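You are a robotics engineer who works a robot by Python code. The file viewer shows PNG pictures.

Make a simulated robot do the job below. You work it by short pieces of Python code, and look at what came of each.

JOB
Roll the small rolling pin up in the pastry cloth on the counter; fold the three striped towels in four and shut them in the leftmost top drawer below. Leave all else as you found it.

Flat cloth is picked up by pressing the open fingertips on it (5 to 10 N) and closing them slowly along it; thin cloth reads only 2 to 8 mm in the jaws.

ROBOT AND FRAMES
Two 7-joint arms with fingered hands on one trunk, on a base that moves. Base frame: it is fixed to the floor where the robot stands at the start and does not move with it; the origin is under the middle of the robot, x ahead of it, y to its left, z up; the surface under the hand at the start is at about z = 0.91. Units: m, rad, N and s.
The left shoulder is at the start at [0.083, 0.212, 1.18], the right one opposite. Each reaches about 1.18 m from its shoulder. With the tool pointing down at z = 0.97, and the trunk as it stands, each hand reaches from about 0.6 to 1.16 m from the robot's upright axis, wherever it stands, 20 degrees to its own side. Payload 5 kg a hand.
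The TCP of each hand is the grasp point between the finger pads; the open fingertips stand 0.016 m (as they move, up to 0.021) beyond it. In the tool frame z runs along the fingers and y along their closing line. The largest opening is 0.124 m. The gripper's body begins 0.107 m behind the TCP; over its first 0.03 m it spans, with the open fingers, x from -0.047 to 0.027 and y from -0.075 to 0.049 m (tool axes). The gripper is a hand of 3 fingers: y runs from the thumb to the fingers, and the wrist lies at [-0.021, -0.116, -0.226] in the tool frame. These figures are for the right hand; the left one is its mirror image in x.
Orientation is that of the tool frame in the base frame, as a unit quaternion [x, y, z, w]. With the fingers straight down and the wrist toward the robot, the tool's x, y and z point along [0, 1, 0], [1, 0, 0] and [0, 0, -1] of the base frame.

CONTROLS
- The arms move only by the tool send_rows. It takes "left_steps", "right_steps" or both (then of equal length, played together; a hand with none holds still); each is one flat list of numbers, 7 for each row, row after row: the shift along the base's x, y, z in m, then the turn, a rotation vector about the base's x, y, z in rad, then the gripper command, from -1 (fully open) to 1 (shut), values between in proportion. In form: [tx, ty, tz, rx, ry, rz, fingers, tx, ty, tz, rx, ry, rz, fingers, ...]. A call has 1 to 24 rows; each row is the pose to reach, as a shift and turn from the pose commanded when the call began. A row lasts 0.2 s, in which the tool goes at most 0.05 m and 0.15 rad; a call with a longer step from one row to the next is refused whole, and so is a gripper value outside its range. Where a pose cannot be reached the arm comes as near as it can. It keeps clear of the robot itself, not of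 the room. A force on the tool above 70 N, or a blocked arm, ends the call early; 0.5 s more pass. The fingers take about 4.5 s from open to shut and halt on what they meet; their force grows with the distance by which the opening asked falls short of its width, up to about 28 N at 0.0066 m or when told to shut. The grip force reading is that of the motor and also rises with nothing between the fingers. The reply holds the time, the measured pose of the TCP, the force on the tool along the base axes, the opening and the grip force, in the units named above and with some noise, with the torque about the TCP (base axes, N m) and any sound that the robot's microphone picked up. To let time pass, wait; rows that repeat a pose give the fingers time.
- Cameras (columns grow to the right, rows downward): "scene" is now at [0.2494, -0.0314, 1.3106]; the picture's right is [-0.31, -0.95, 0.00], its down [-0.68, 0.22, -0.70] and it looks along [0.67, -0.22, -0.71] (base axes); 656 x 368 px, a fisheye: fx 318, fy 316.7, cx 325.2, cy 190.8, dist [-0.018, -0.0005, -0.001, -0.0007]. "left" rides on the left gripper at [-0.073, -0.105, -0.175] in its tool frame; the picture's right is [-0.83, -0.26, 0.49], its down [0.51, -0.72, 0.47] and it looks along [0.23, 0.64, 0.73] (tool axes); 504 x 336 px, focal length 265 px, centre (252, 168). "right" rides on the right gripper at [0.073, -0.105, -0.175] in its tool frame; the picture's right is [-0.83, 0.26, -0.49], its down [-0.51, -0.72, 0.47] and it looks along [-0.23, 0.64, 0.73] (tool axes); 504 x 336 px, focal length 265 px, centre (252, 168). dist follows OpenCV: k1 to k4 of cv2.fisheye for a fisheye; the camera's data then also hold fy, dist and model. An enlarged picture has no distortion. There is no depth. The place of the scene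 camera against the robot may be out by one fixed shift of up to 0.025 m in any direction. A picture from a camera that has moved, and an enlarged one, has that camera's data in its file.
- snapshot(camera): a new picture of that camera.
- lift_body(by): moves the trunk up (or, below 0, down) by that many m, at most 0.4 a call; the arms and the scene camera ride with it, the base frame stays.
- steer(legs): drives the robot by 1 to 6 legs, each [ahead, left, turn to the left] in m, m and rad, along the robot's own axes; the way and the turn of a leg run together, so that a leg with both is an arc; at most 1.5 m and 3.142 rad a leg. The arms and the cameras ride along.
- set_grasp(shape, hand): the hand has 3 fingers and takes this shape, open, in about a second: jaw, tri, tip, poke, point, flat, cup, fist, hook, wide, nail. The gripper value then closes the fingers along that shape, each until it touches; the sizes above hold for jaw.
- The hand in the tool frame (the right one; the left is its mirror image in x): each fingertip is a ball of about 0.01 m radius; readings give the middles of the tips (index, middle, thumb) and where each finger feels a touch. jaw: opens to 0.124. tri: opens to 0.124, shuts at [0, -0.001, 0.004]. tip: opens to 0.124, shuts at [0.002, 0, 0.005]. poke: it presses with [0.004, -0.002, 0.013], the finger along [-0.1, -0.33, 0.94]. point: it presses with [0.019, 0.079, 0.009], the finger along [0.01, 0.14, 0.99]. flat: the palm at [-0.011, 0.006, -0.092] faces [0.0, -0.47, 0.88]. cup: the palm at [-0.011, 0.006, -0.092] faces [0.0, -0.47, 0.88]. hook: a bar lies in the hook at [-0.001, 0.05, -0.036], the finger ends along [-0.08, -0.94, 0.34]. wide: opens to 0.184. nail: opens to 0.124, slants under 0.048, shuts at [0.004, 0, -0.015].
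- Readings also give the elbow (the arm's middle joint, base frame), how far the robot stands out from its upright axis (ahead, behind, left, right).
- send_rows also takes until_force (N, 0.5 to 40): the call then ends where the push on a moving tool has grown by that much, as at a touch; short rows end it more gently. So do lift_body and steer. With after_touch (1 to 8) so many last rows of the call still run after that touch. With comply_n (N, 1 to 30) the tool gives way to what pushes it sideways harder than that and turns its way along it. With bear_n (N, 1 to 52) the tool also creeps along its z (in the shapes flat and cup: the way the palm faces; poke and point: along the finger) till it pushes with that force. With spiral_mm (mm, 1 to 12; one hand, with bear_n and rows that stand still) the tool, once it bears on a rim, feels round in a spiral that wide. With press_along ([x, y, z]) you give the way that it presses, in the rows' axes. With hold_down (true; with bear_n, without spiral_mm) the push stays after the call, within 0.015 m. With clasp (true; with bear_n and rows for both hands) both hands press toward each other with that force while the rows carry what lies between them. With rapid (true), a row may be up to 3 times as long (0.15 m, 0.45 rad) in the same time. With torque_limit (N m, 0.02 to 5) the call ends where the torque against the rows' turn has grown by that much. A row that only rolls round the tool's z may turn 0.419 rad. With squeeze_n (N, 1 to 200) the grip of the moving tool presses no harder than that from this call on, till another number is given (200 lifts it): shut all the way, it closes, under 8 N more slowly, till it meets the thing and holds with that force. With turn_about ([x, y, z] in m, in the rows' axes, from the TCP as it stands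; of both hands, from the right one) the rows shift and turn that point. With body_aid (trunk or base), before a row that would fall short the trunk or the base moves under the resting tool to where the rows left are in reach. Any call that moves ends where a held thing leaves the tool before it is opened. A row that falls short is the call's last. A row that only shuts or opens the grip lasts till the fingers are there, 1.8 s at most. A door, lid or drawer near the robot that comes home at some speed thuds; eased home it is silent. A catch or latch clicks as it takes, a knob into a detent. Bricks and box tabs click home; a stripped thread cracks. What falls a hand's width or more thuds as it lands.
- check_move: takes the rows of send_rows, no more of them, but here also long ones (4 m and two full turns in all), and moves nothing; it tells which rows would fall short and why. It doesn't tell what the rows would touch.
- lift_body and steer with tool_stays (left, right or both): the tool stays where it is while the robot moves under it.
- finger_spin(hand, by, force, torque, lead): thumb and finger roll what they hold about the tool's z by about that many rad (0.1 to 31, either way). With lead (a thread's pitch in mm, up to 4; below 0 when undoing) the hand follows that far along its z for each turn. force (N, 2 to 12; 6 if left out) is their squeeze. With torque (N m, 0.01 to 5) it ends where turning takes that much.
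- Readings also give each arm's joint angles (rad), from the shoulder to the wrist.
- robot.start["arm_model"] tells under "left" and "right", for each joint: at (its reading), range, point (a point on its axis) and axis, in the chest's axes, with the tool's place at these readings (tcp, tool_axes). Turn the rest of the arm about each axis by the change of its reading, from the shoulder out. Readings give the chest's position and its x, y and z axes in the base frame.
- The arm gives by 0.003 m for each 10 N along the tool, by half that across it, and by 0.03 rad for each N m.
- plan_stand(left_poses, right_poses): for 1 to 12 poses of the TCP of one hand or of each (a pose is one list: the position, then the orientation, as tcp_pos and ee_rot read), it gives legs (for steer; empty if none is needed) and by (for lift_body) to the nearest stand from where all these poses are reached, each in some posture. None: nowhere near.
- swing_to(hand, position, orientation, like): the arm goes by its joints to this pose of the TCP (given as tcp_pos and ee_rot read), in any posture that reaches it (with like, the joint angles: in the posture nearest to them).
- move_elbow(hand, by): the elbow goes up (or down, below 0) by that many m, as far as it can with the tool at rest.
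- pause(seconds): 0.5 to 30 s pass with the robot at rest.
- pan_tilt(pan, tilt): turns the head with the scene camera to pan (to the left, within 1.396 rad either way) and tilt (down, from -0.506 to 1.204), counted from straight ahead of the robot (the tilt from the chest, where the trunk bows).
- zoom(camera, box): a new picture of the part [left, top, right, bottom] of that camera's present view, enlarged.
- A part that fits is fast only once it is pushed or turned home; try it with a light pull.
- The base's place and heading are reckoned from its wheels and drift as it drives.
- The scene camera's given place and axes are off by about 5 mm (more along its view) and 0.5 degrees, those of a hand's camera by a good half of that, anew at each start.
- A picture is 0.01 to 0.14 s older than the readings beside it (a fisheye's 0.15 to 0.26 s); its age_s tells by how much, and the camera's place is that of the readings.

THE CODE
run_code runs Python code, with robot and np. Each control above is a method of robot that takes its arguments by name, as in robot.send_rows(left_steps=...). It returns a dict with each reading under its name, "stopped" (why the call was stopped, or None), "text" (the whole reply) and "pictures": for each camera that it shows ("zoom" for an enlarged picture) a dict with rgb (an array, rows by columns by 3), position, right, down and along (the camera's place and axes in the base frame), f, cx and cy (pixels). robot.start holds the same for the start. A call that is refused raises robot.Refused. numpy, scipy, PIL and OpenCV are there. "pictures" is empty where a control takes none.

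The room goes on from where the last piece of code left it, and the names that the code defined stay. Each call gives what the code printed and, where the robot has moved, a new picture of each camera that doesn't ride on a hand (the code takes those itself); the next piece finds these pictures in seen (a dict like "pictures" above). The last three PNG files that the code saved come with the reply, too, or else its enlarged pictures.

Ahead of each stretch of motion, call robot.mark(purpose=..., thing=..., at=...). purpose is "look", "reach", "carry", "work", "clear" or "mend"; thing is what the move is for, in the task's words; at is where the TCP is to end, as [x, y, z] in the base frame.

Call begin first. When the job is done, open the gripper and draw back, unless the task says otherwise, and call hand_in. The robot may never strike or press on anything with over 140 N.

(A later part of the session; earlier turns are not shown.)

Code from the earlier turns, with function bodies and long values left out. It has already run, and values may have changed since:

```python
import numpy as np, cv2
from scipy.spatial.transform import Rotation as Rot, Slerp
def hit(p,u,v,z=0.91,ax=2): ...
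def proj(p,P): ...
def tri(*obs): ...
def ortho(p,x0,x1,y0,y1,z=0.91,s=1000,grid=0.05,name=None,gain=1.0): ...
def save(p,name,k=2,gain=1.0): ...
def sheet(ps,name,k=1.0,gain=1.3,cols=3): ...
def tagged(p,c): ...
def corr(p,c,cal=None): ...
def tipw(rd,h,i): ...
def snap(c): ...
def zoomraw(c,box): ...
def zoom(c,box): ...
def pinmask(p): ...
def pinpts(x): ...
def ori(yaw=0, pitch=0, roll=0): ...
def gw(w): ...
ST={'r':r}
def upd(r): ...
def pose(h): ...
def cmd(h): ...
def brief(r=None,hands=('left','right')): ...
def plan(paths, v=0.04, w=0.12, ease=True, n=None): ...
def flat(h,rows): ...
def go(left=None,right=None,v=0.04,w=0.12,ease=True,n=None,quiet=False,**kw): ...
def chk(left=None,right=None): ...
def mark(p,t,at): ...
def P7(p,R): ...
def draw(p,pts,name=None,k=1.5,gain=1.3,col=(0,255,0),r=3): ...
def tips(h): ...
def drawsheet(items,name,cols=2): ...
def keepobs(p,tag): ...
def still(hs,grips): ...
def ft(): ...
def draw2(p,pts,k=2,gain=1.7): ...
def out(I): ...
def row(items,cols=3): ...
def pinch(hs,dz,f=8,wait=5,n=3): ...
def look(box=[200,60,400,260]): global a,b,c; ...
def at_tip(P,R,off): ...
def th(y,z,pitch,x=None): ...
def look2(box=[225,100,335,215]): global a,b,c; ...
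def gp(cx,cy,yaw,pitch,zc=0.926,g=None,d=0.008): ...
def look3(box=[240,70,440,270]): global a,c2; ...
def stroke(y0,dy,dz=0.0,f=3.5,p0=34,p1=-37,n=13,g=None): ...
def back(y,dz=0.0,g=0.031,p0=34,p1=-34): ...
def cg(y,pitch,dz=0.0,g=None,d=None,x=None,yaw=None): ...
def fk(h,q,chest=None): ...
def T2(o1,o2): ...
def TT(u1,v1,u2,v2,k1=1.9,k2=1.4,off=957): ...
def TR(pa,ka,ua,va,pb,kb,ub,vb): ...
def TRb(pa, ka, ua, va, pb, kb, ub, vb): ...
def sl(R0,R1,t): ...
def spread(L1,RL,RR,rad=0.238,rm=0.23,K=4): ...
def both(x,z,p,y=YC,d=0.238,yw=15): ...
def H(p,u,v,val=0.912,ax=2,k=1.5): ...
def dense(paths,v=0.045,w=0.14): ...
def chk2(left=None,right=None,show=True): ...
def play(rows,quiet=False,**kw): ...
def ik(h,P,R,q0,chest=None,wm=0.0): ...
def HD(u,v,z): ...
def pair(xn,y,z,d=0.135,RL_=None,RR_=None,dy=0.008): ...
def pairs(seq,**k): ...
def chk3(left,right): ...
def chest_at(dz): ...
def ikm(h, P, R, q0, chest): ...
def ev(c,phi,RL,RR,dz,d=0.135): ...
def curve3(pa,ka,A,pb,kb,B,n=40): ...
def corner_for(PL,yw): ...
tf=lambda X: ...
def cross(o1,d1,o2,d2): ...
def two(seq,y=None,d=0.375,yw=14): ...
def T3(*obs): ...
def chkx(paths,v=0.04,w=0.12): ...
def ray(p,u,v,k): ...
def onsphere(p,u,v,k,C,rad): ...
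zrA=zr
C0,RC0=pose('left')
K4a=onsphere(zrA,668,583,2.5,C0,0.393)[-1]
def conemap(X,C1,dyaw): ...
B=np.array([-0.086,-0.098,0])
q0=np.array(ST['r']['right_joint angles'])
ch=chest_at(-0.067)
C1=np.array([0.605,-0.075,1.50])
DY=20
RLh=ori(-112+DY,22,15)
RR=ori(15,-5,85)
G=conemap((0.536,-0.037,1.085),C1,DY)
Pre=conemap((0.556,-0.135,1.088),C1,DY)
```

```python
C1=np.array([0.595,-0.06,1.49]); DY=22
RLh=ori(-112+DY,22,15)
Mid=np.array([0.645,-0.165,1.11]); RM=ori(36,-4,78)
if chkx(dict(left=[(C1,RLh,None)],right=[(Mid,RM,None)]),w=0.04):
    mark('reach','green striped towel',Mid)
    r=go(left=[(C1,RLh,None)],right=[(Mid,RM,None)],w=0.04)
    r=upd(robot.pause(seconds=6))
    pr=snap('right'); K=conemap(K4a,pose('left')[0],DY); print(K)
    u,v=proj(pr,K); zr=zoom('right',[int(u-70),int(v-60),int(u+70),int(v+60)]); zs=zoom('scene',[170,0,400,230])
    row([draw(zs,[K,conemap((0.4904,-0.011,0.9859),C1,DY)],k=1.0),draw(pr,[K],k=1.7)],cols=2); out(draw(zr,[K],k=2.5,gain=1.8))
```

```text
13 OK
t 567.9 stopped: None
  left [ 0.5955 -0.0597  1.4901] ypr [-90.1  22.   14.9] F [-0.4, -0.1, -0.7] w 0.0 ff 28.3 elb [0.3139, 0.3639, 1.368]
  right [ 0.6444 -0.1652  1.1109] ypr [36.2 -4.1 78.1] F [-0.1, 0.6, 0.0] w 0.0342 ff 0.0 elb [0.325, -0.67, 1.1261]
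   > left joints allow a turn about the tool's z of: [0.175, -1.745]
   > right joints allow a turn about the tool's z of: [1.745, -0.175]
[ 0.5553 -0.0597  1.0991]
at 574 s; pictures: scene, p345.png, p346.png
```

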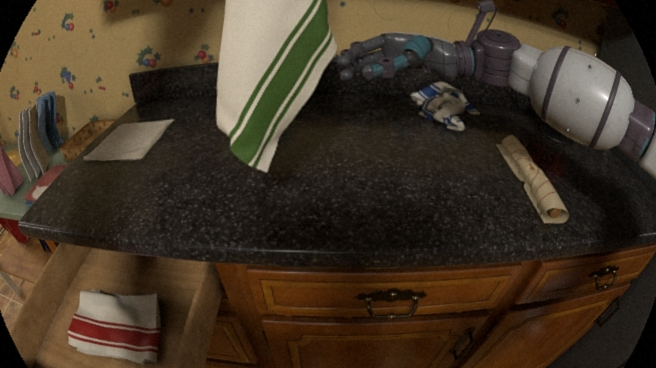

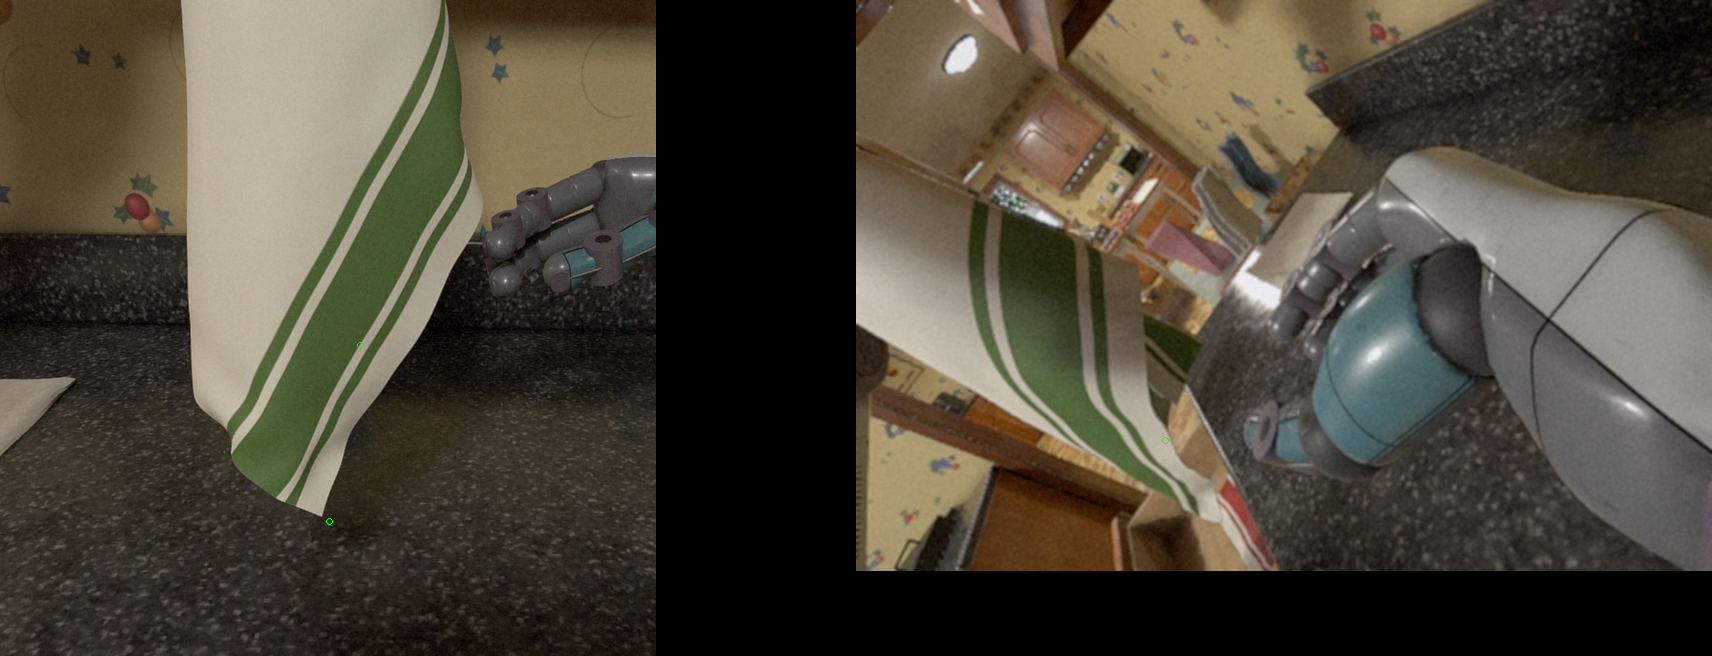

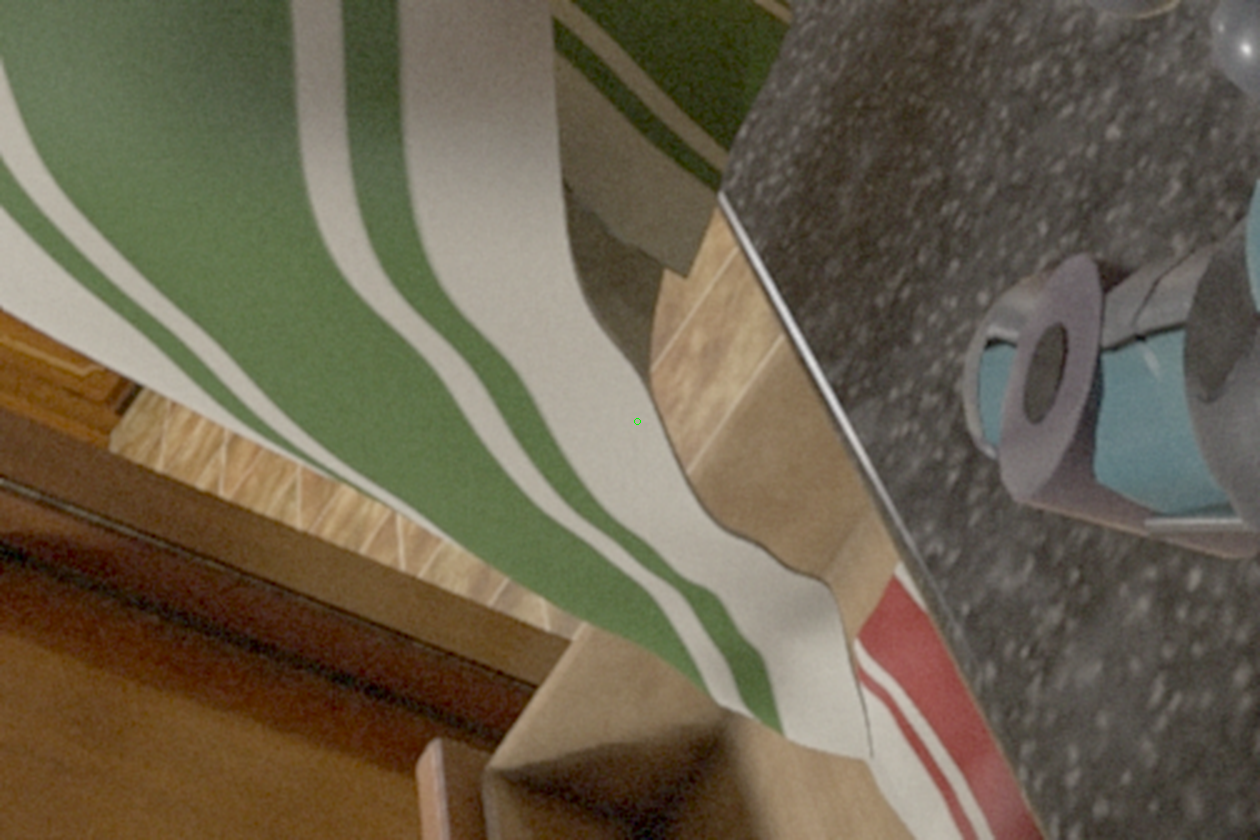

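```python
zrB0=zr
box=[int(u-70),int(v-75),int(u+70),int(v+45)]
zr=zoom('right',box); zs=zoom('scene',[230,20,350,180])
C=pose('left')[0]
def camrot(p,Cn,dyaw):
    Rz=Rot.from_euler('z',dyaw,degrees=True); q=dict(p)
    q['position']=conemap(p['position'],Cn,dyaw)
    for k in ('right','down','along'): q[k]=Rz.apply(np.array(p[k]))
    return q
zA=camrot(zrA,C,DY)
X=TR(zA,2.5,668,583,zrB0,2.5,686,277); print(X,np.linalg.norm(X[0]-C))
print(TR(zA,2.5,724,527,zrB0,2.5,720,192),TR(zA,2.5,866,399,zrB0,2.5,788,22))
for rad in (0.38,0.385,0.39,0.395): print(rad,onsphere(zrB0,686,277,2.5,C,rad)[-1],onsphere(zrB0,720,192,2.5,C,rad)[-1],onsphere(zrB0,788,22,2.5,C,np.hypot(rad,0.04))[-1])
out(draw(zr,[X[0]],k=2.5,gain=1.8)); out(draw(zs,[X[0]],k=1.3)); print(zs['rgb'].shape)
```

```text
(array([ 0.5856, -0.0827,  1.1158]), array([0.0001, 0.0001])) 0.37483208240490845
(array([ 0.5961, -0.0701,  1.1144]), array([0.0004, 0.0004])) (array([ 0.6198, -0.0343,  1.1075]), array([0.0004, 0.0004]))
0.38 [ 0.5819 -0.069   1.1102] [ 0.594  -0.0601  1.11  ] [ 0.6205 -0.0396  1.1091]
0.385 [ 0.5786 -0.0569  1.1052] [ 0.5914 -0.0483  1.1052] [ 0.6192 -0.0285  1.1048]
0.39 [ 0.5757 -0.0462  1.1007] [ 0.5889 -0.0369  1.1006] [ 0.6179 -0.0178  1.1008]
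0.395 [ 0.5728 -0.0354  1.0962] [ 0.5866 -0.0265  1.0963] [ 0.6167 -0.0076  1.0969]
(656, 656, 3)
at 577 s; pictures: p347.png, p348.png
```

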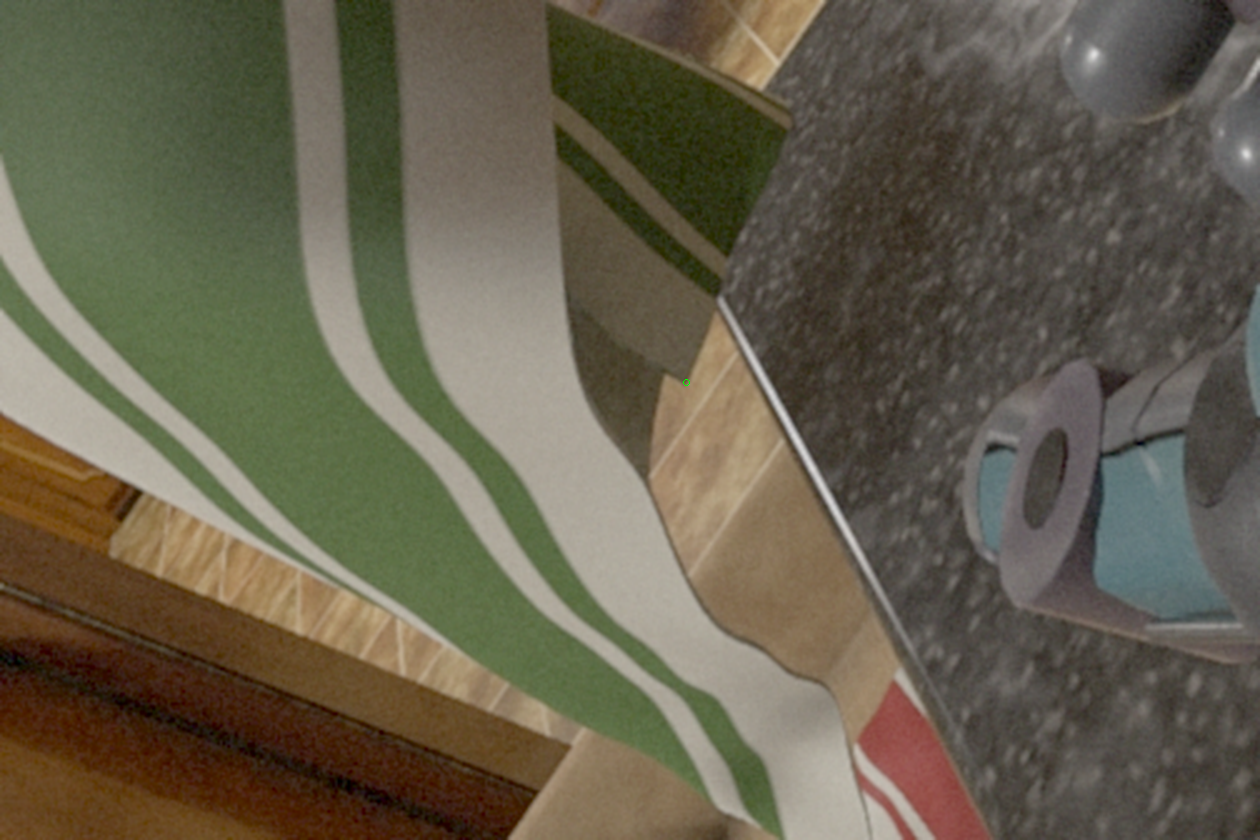

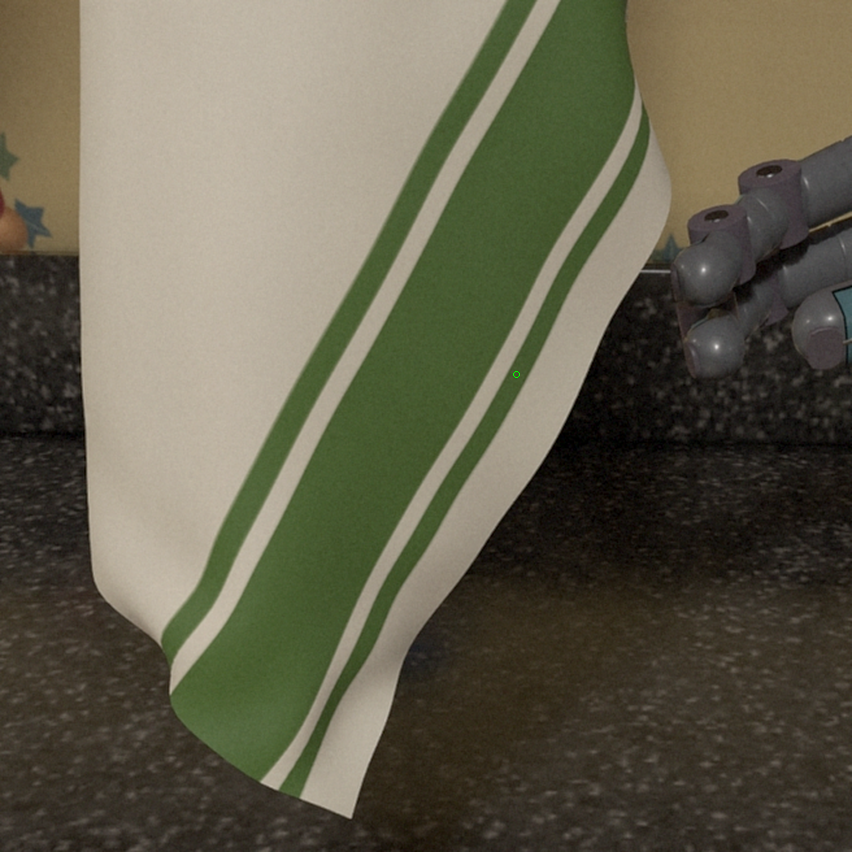

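```python
c=curve3(zrB0,2.5,[(870,758),(835,600),(750,545),(700,490),(650,385),(580,290),(562,200),(553,20)],zs,1.3,[(352,818),(385,730),(410,645),(470,565),(545,458),(580,390),(615,310),(668,215),(670,180)])
print(zr['position'])
for P,Rr in [((0.605,-0.135,1.128),ori(15,-5,85)),((0.60,-0.135,1.128),ori(5,-5,85)),((0.595,-0.07,1.128),ori(5,-5,85))]:
    cam=np.array(P)+Rr.apply([0.073,-0.105,-0.175]); K=np.array([0.584,-0.076,1.113])
    print(cam,[np.round(K+(cam-K)*t,3) for t in (0.1,0.15,0.2,0.25)])
```

```text
(870, 758) [ 0.5126 -0.0405  1.0158] [0.004 0.004]
(835, 600) [ 0.5379 -0.0492  1.0427] [0.0003 0.0003]
(750, 545) [ 0.5472 -0.0667  1.0725] [0.0002 0.0002]
(700, 490) [ 0.5599 -0.0872  1.0966] [0.0002 0.0002]
(650, 385) [ 0.5749 -0.1009  1.1182] [0.0006 0.0006]
(580, 290) [ 0.5864 -0.1136  1.1401] [0. 0.]
(562, 200) [ 0.5982 -0.1233  1.1527] [0.0005 0.0005]
(553, 20) [ 0.6154 -0.1232  1.1622] [0.0037 0.0037]
[ 0.6572 -0.347   1.2262]
[ 0.5548 -0.3223  1.2248] [array([ 0.581, -0.101,  1.124]), array([ 0.58 , -0.113,  1.13 ]), array([ 0.578, -0.125,  1.135]), array([ 0.577, -0.138,  1.141])]
[ 0.5181 -0.3108  1.2248] [array([ 0.577, -0.099,  1.124]), array([ 0.574, -0.111,  1.13 ]), array([ 0.571, -0.123,  1.135]), array([ 0.568, -0.135,  1.141])]
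[ 0.5131 -0.2458  1.2248] [array([ 0.577, -0.093,  1.124]), array([ 0.573, -0.101,  1.13 ]), array([ 0.57 , -0.11 ,  1.135]), array([ 0.566, -0.118,  1.141])]
at 577 s; pictures: none, as the robot has not moved
```

```python
def bythumb(T,Rr,w): return np.array(T,float)-Rr.apply([0,-(w/2+0.0105),0.003])
RR=ori(28,-4,85); W=0.066
P0=bythumb((0.603,-0.112,1.127),RR,W); P1=bythumb((0.568,-0.066,1.127),RR,W); print(P0,P1)
ok=chkx(dict(right=[(P0,RR,gw(W)),(P1,RR,None),((0.594,-0.063,1.128),ori(5,-4,85),None)]),v=0.012,w=0.05)
if ok:
    mark('reach','green striped towel',P0)
    r=go(right=[(P0,RR,gw(W))],v=0.012,w=0.05)
    r=upd(robot.pause(seconds=1))
    K=np.array([0.584,-0.076,1.113]); pr=snap('right'); u,v=proj(pr,K); zrC=zoom('right',[int(u-60),int(v-70),int(u+80),int(v+50)]); zs=zoom('scene',[260,20,380,140])
    out(draw(zrC,[K]+tips('right'),k=2.5,gain=1.8)); out(draw(zs,[K]+tips('right'),k=1.3)); print(tips('right'),zrC['position'],r['left_tcp_pos'])
```

```text
[ 0.6427 -0.0943  1.1242] [ 0.6077 -0.0483  1.1242]
22 OK
t 578.5 stopped: None
  right [ 0.6423 -0.0938  1.124 ] ypr [28.2 -4.  84.8] F [0.0, 0.5, 0.1] w 0.0625 ff 0.1 elb [0.3339, -0.661, 1.1113]
   > right joints allow a turn about the tool's z of: [1.745, -0.175]
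[array([ 0.6764, -0.0696,  1.1296]), array([ 0.6775, -0.0719,  1.1053]), array([ 0.6027, -0.1107,  1.1263])] [ 0.633  -0.2874  1.2202] [0.5953, -0.0597, 1.4897]
at 580 s; pictures: scene, p349.png, p350.png
```

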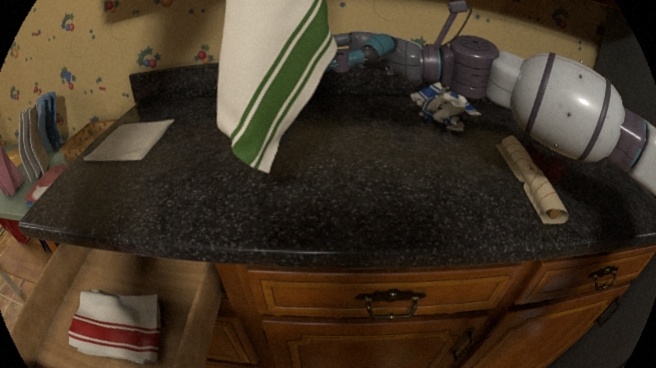

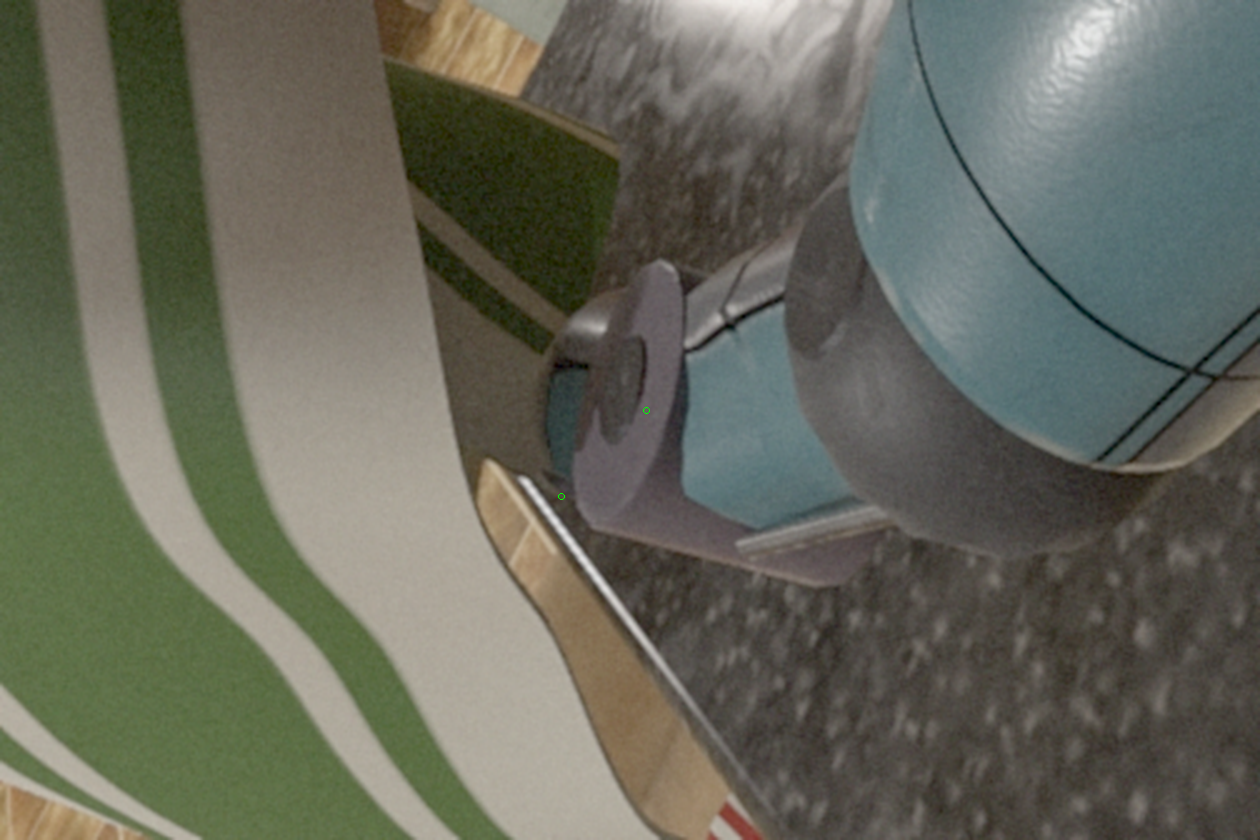

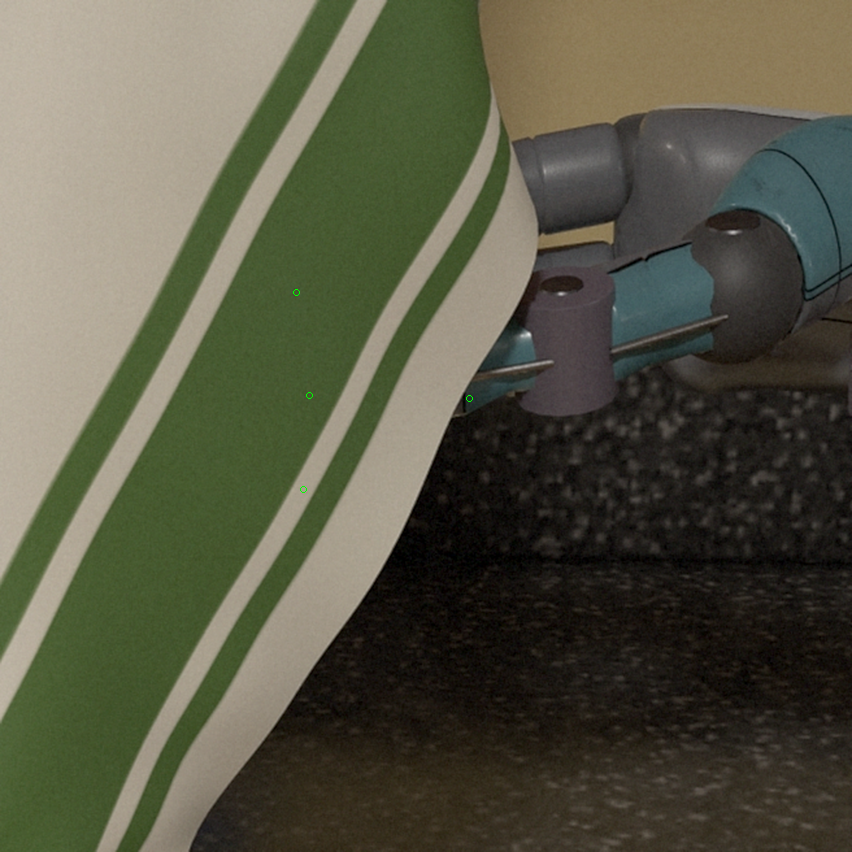

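```python
zrB1=zr
print('wide end',TR(zrB1,2.5,789,128,zrC,2.5,619,160))
for rad in (0.375,0.38,0.385,0.39):
    Kx=onsphere(zrB1,686,382,2.5,C,rad)[-1]; Sx=onsphere(zrB1,720,297,2.5,C,rad)[-1]; Wx=onsphere(zrB1,789,128,2.5,C,np.hypot(rad,0.04))[-1]
    print(rad,Kx,np.round((proj(zrC,np.array([Kx,Sx,Wx]))+0.5)*2.5-0.5))
a=draw(zrB1,[],k=2.5,gain=3).crop((500,80,850,450)).resize((700,740)); b=draw(zrC,[],k=2.5,gain=3).crop((350,130,700,500+30)).resize((700,800))
row([a,b],cols=2)
```

```text
wide end (array([ 0.619 , -0.0271,  1.1041]), array([0., 0.]))
0.375 [ 0.5854 -0.082   1.1156] [[565. 498.]
 [588. 379.]
 [635. 154.]]
0.38 [ 0.5819 -0.069   1.1102] [[555. 499.]
 [579. 381.]
 [627. 158.]]
0.385 [ 0.5786 -0.0569  1.1052] [[546. 499.]
 [571. 382.]
 [620. 160.]]
0.39 [ 0.5757 -0.0462  1.1007] [[539. 500.]
 [564. 384.]
 [615. 163.]]
at 580 s; pictures: p351.png
```

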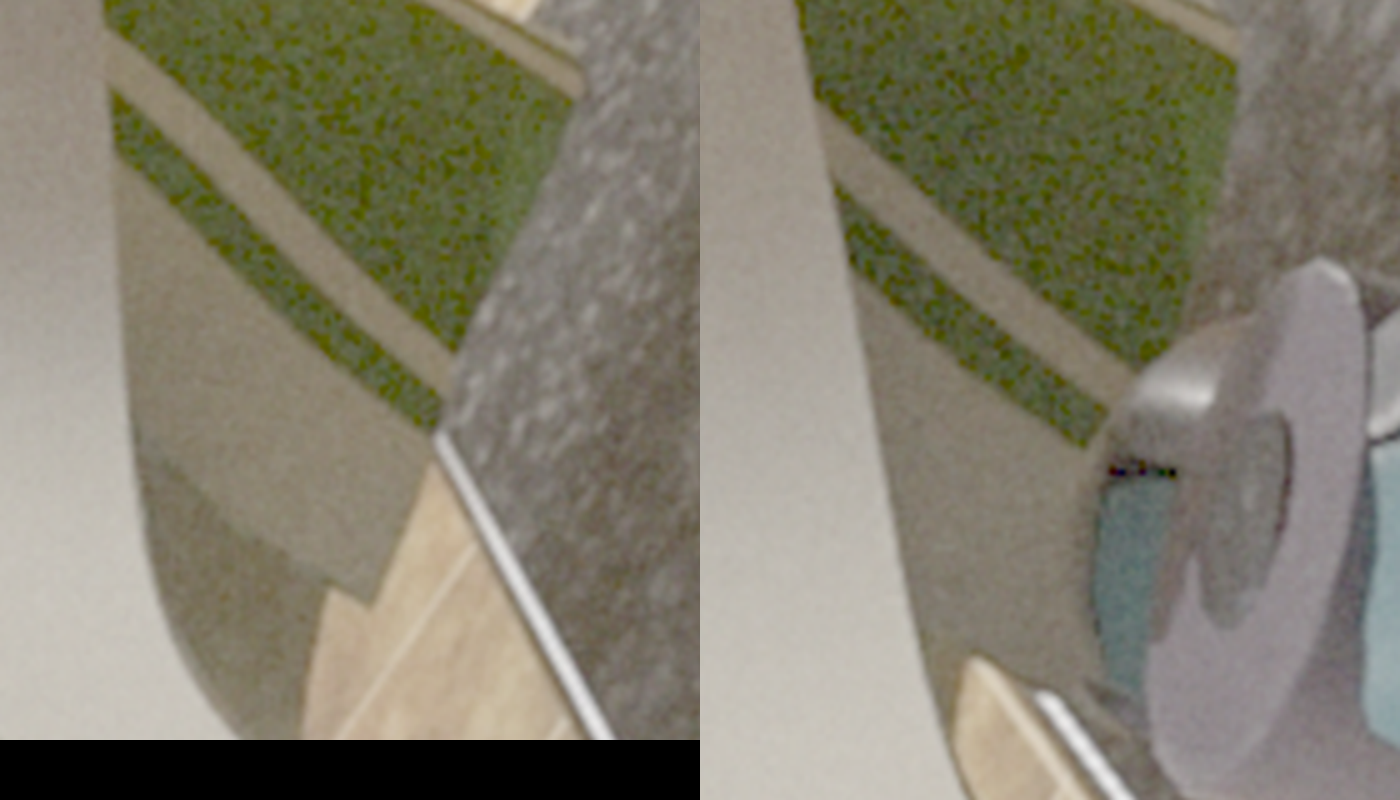

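```python
Rs=[ori(y,-4,85) for y in (25,19,12)]
Ts=[(0.576,-0.095,1.125),(0.561,-0.076,1.126),(0.561,-0.056,1.127)]
Rw=[(bythumb(T,R_,0.0625),R_,None) for T,R_ in zip(Ts,Rs)]
if chkx(dict(right=Rw),v=0.009,w=0.04):
    mark('reach','green striped towel',Rw[-1][0])
    r=go(right=Rw,v=0.009,w=0.04)
    r=upd(robot.pause(seconds=1.5))
    K=np.array([0.582,-0.072,1.113]); pr=snap('right'); u,v=proj(pr,K); zrD=zoom('right',[int(u-80),int(v-80),int(u+80),int(v+60)]); zs=zoom('scene',[230,10,380,170])
    out(draw(zrD,[K]+tips('right'),k=2.5,gain=1.8)); out(draw(zs,[K]+tips('right'),k=1.3)); print(tips('right'),zrD['position'],r['left_tcp_pos'])
```

```text
11 OK
t 585.8 stopped: None
  right [ 0.6024 -0.0502  1.1249] ypr [12.  -3.9 84.9] F [-0.1, 0.8, 0.0] w 0.0652 ff 0.0 elb [0.312, -0.6761, 1.1711]
   > right joints allow a turn about the tool's z of: [2.618, -0.175]
[array([ 0.6419, -0.0363,  1.1298]), array([ 0.6422, -0.0389,  1.1055]), array([ 0.5596, -0.0553,  1.1267])] [ 0.539  -0.2329  1.221 ] [0.5953, -0.0597, 1.4897]
at 588 s; pictures: scene, p352.png, p353.png
```

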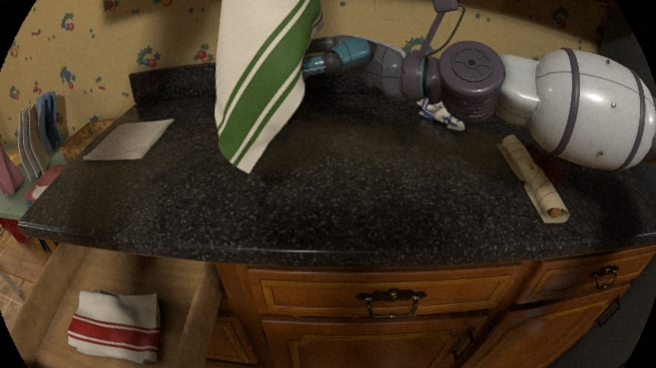

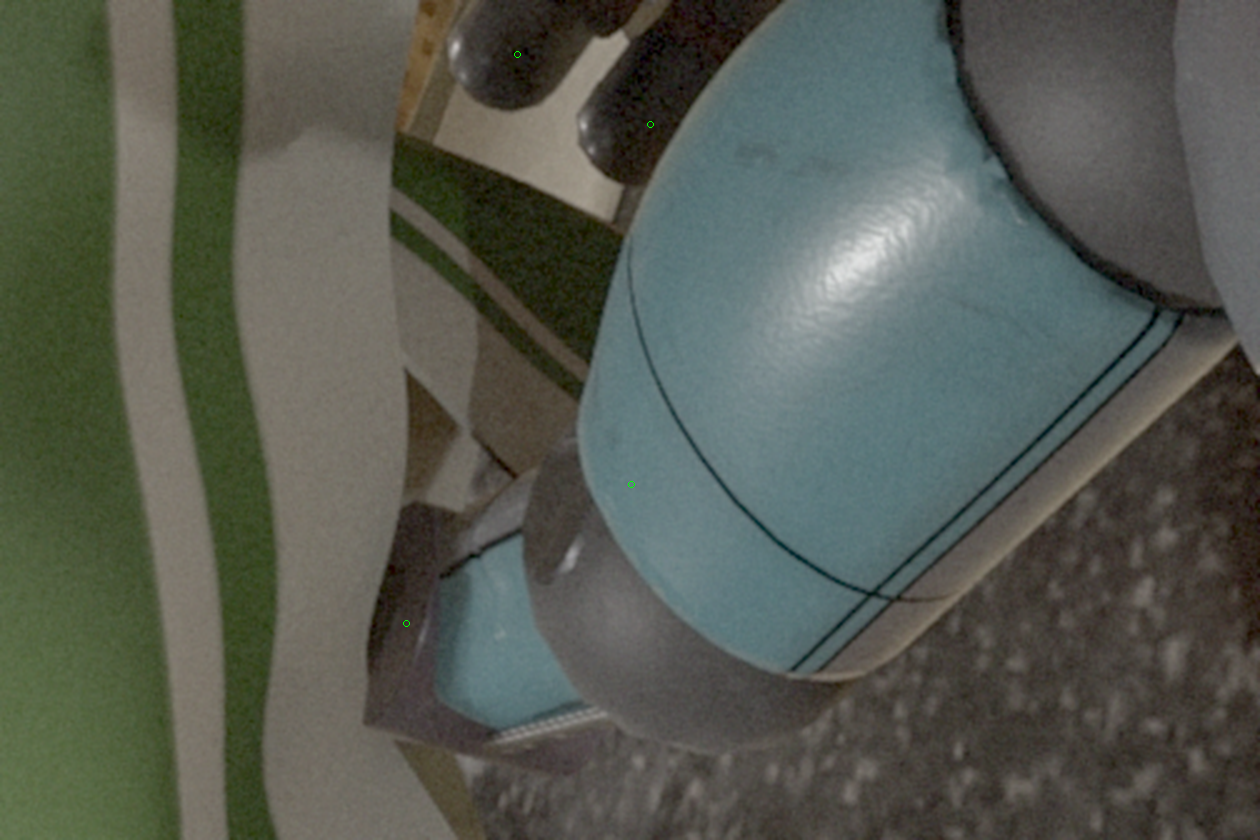

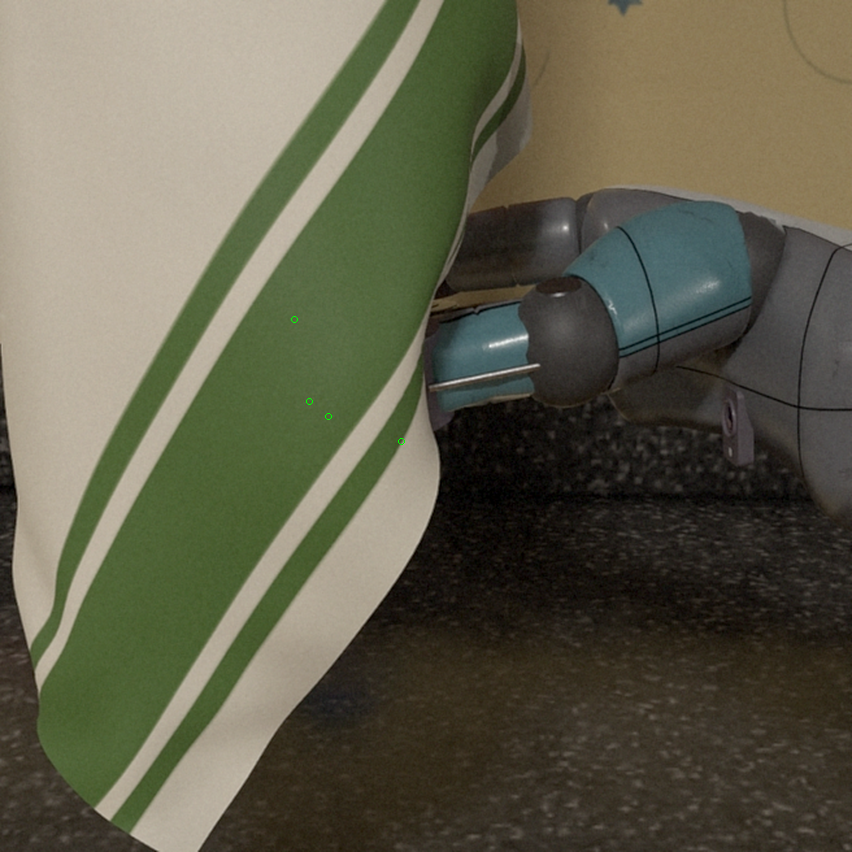

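```python
Pq=np.array([0.592,-0.043,1.128]); Rq=ori(2,-3,86)
Rw=[((0.598,-0.043,1.127),ori(7,-4,85),gw(0.05)),(Pq,Rq,gw(0.028))]
if chkx(dict(right=Rw),v=0.004,w=0.03):
    mark('reach','green striped towel',Pq)
    r=go(right=Rw,v=0.004,w=0.03)
    r=upd(robot.pause(seconds=1.0))
    pr=snap('right'); zrE=zoom('right',[170,160,330,300]); zs=zoom('scene',[230,10,380,170])
    out(draw(zrE,[Pq]+tips('right'),k=2.5,gain=1.8)); out(draw(zs,tips('right'),k=1.0)); print(tips('right'),zrE['position'],r['right_gripper_width'])
```

```text
7 OK
t 592.6 stopped: None
  right [ 0.5921 -0.0432  1.1278] ypr [ 2.2 -2.8 85.6] F [-0.3, 0.7, 0.1] w 0.0306 ff 20.6 elb [0.3021, -0.654, 1.2661]
   > right joints allow a turn about the tool's z of: [2.618, -5.585]
[array([ 0.6074, -0.0378,  1.1357]), array([ 0.6081, -0.0398,  1.1108]), array([ 0.5753, -0.0406,  1.1289])] [ 0.4965 -0.214   1.2199] 0.0165
at 594 s; pictures: scene, p354.png, p355.png
```

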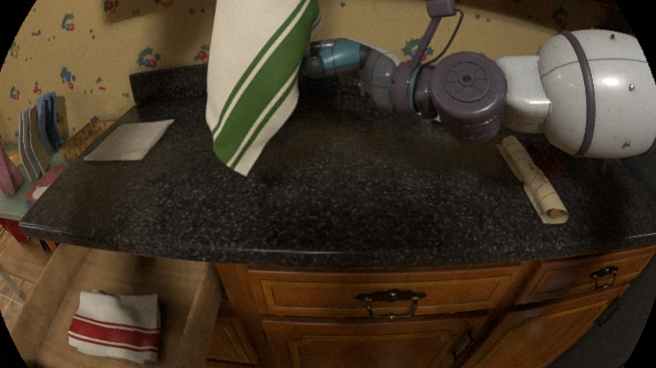

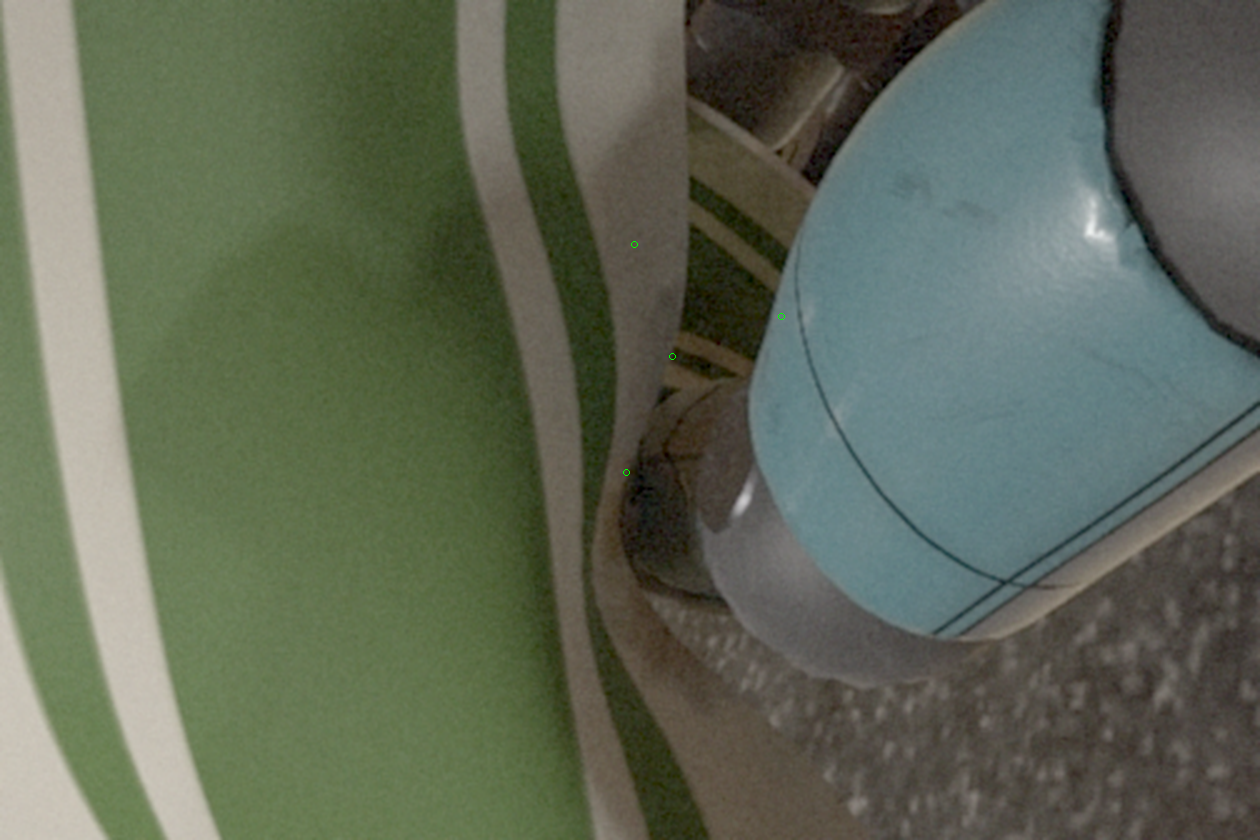

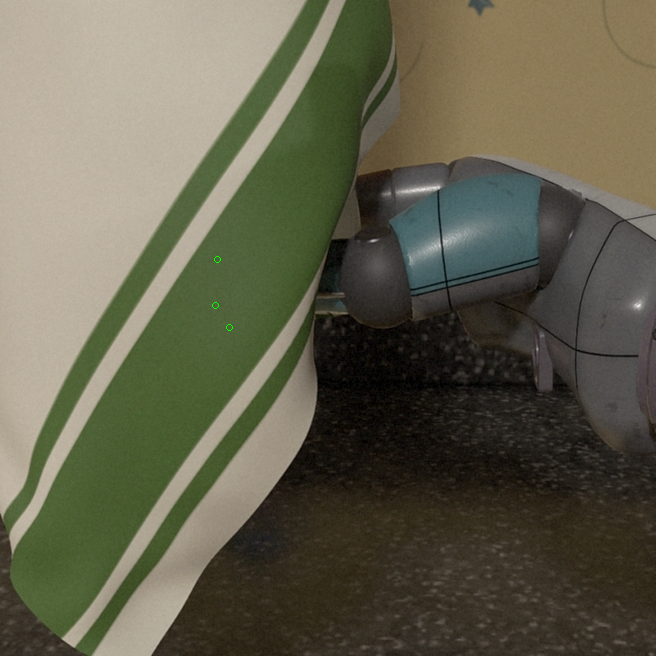

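```python
print(ST['r']['text'])
p,R=pose('right')
def intool(pic,u,v,k,yt,h='right'):
    p,R=pose(h); o=R.inv().apply(np.array(pic['position'])-p); d=R.inv().apply(ray(pic,(u+.5)/k-.5,(v+.5)/k-.5)); return np.round(o+d*(yt-o[1])/d[1],4)
for yt in (0.0,0.006,0.012):
    print(yt,'edge',intool(zrE,690,97,2.5,yt),intool(zrE,812,188,2.5,yt),'thin',intool(zrE,690,176,2.5,yt),intool(zrE,785,248,2.5,yt),'wide0',intool(zrE,690,222,2.5,yt),'wide1',intool(zrE,680,332,2.5,yt),intool(zrE,755,360,2.5,yt))
zr=zoom('right',[230,150,310,230]); zs=zoom('scene',[285,25,345,85])
row([draw(zr,[],k=1.8,gain=2.5),draw(zs,[],k=1.0,gain=2)],cols=2)
```

```text
time: 593.6
left_tcp_pos: [0.5953, -0.0597, 1.4898]
left_ee_rot: [0.974, 0.024, 0.126, 0.189]
left_force: [-0.2, 0.2, -0.9]
left_mean force: [-0.2, 0.11, -0.94]
left_moment: [-0.11, -0.03, 0.02]
left_gripper_width: 0.0
left_finger_force: 28.2
left_shape: jaw
left_fingertips: [[-0.0081, 0.0049, 0.0064], [0.015, 0.0029, 0.0044], [0.0001, -0.0088, 0.0054]]
left_joint angles: [-0.278, 2.51, 1.737, 1.285, 2.463, -1.262, -0.665]
left_elbow: [0.3141, 0.365, 1.3681]
right_tcp_pos: [0.5921, -0.0433, 1.1278]
right_ee_rot: [0.521, 0.517, 0.458, -0.502]
right_force: [-0.3, 0.7, 0.1]
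right_mean force: [-0.33, 0.72, 0.12]
right_moment: [-0.15, 0.12, -0.12]
right_gripper_width: 0.0165
right_finger_force: 1.2
right_shape: jaw
right_fingertips: [[0.009, 0.0151, 0.0042], [-0.0159, 0.0169, 0.0041], [0.0005, -0.0167, 0.0033]]
right_joint angles: [-0.407, 2.286, 0.974, 2.197, 2.574, 0.335, 0.812]
right_elbow: [0.3021, -0.654, 1.2661]
trunk travel left (down, up): [-0.297, 0.267]
robot x, y, heading: [-0.086, -0.0985, 0.005]
stands out: [0.75, 0.29, 0.55, 0.64]
chest position: [-0.0134, -0.1016, 1.119]
chest axes: [[0.818, 0.0034, -0.5752], [-0.0042, 1.0, 0.0], [0.5752, 0.0024, 0.818]]
head pan, tilt: [0.0, 0.648]
0.0 edge [ 0.027   0.     -0.0473] [ 0.0089  0.     -0.0447] thin [ 0.0196  0.     -0.0353] [ 0.0044  0.     -0.0327] wide0 [ 0.0148  0.     -0.0276] wide1 [ 0.0027  0.     -0.0056] [-0.0074  0.     -0.0085]
0.006 edge [ 0.0244  0.006  -0.0402] [ 0.0053  0.006  -0.0375] thin [ 0.0165  0.006  -0.0275] [ 0.0004  0.006  -0.0247] wide0 [ 0.0115  0.006  -0.0194] wide1 [-0.0013  0.006   0.0039] [-0.0119  0.006   0.0007]
0.012 edge [ 0.0217  0.012  -0.0331] [ 0.0016  0.012  -0.0302] thin [ 0.0135  0.012  -0.0198] [-0.0035  0.012  -0.0168] wide0 [ 0.0082  0.012  -0.0112] wide1 [-0.0053  0.012   0.0133] [-0.0165  0.012   0.01  ]
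at 597 s; pictures: p356.png
```

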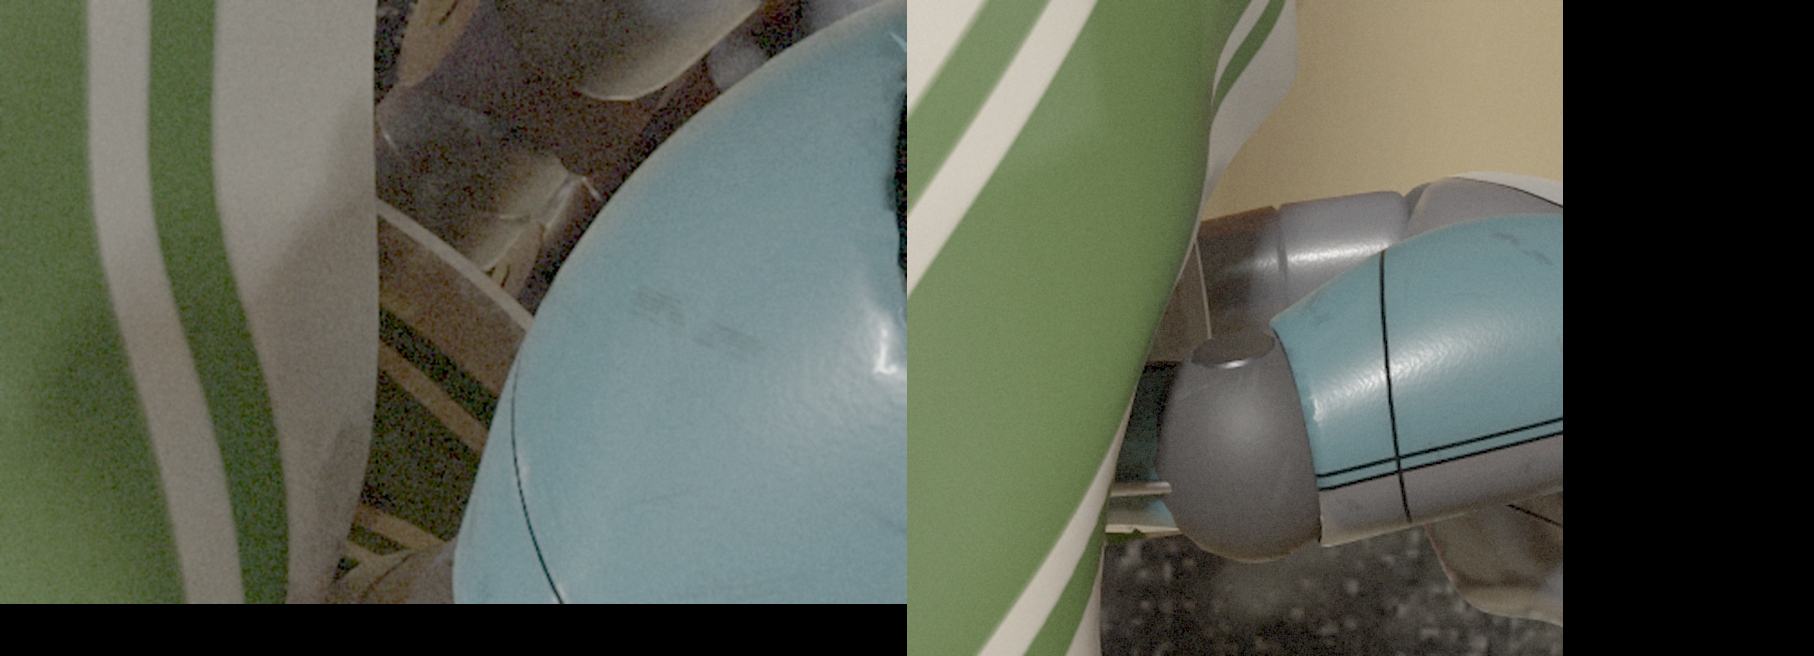

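```python
c=curve3(zr,1.8,[(385,205),(430,235),(480,275),(525,320)],zs,1.0,[(1194-907,200),(1198-907,238),(1212-907,338),(1222-907,420)])
for X,_ in c: print(np.round(R.inv().apply(X-p),4))
print('hem',H(zs,1140-907,541,0.595,0,1.0))
```

```text
(385, 205) [ 0.5931 -0.0908  1.1588] [0.0001 0.0001]
(430, 235) [ 0.5924 -0.0914  1.1543] [0.0001 0.0001]
(480, 275) [ 0.591  -0.0921  1.149 ] [0. 0.]
(525, 320) [ 0.5889 -0.0928  1.1444] [0.0002 0.0002]
[ 0.0272 -0.0023 -0.0497]
[ 0.0226 -0.0028 -0.05  ]
[ 0.0172 -0.004  -0.0502]
[ 0.0125 -0.0059 -0.0505]
hem [ 0.595  -0.0795  1.1191]
at 597 s; pictures: none, as the robot has not moved
```

```python
Pq=np.array([0.593,-0.078,1.135]); Rq=ori(2,-3,86)
Rw=[(Pq,Rq,gw(0.024))]
if chkx(dict(right=Rw),v=0.006,w=0.03):
    mark('reach','green striped towel',Pq)
    r=go(right=Rw,v=0.006,w=0.03)
    r=upd(robot.pause(seconds=1.0))
    zr=zoom('right',[210,150,330,270]); zs=zoom('scene',[285,20,365,100])
    row([draw(zr,[Pq]+tips('right'),k=1.9,gain=2.2),draw(zs,[Pq]+tips('right'),k=1.2,gain=2)],cols=2); print(r['right_gripper_width'])
```

```text
7 OK
t 602.0 stopped: None
  right [ 0.5923 -0.0781  1.1349] ypr [ 2.2 -2.8 85.6] F [-0.1, 0.8, 0.1] w 0.0245 ff 0.2 elb [0.2749, -0.6811, 1.254]
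   > right joints allow a turn about the tool's z of: [2.618, -6.283]
0.0245
at 603 s; pictures: scene, p357.png
```

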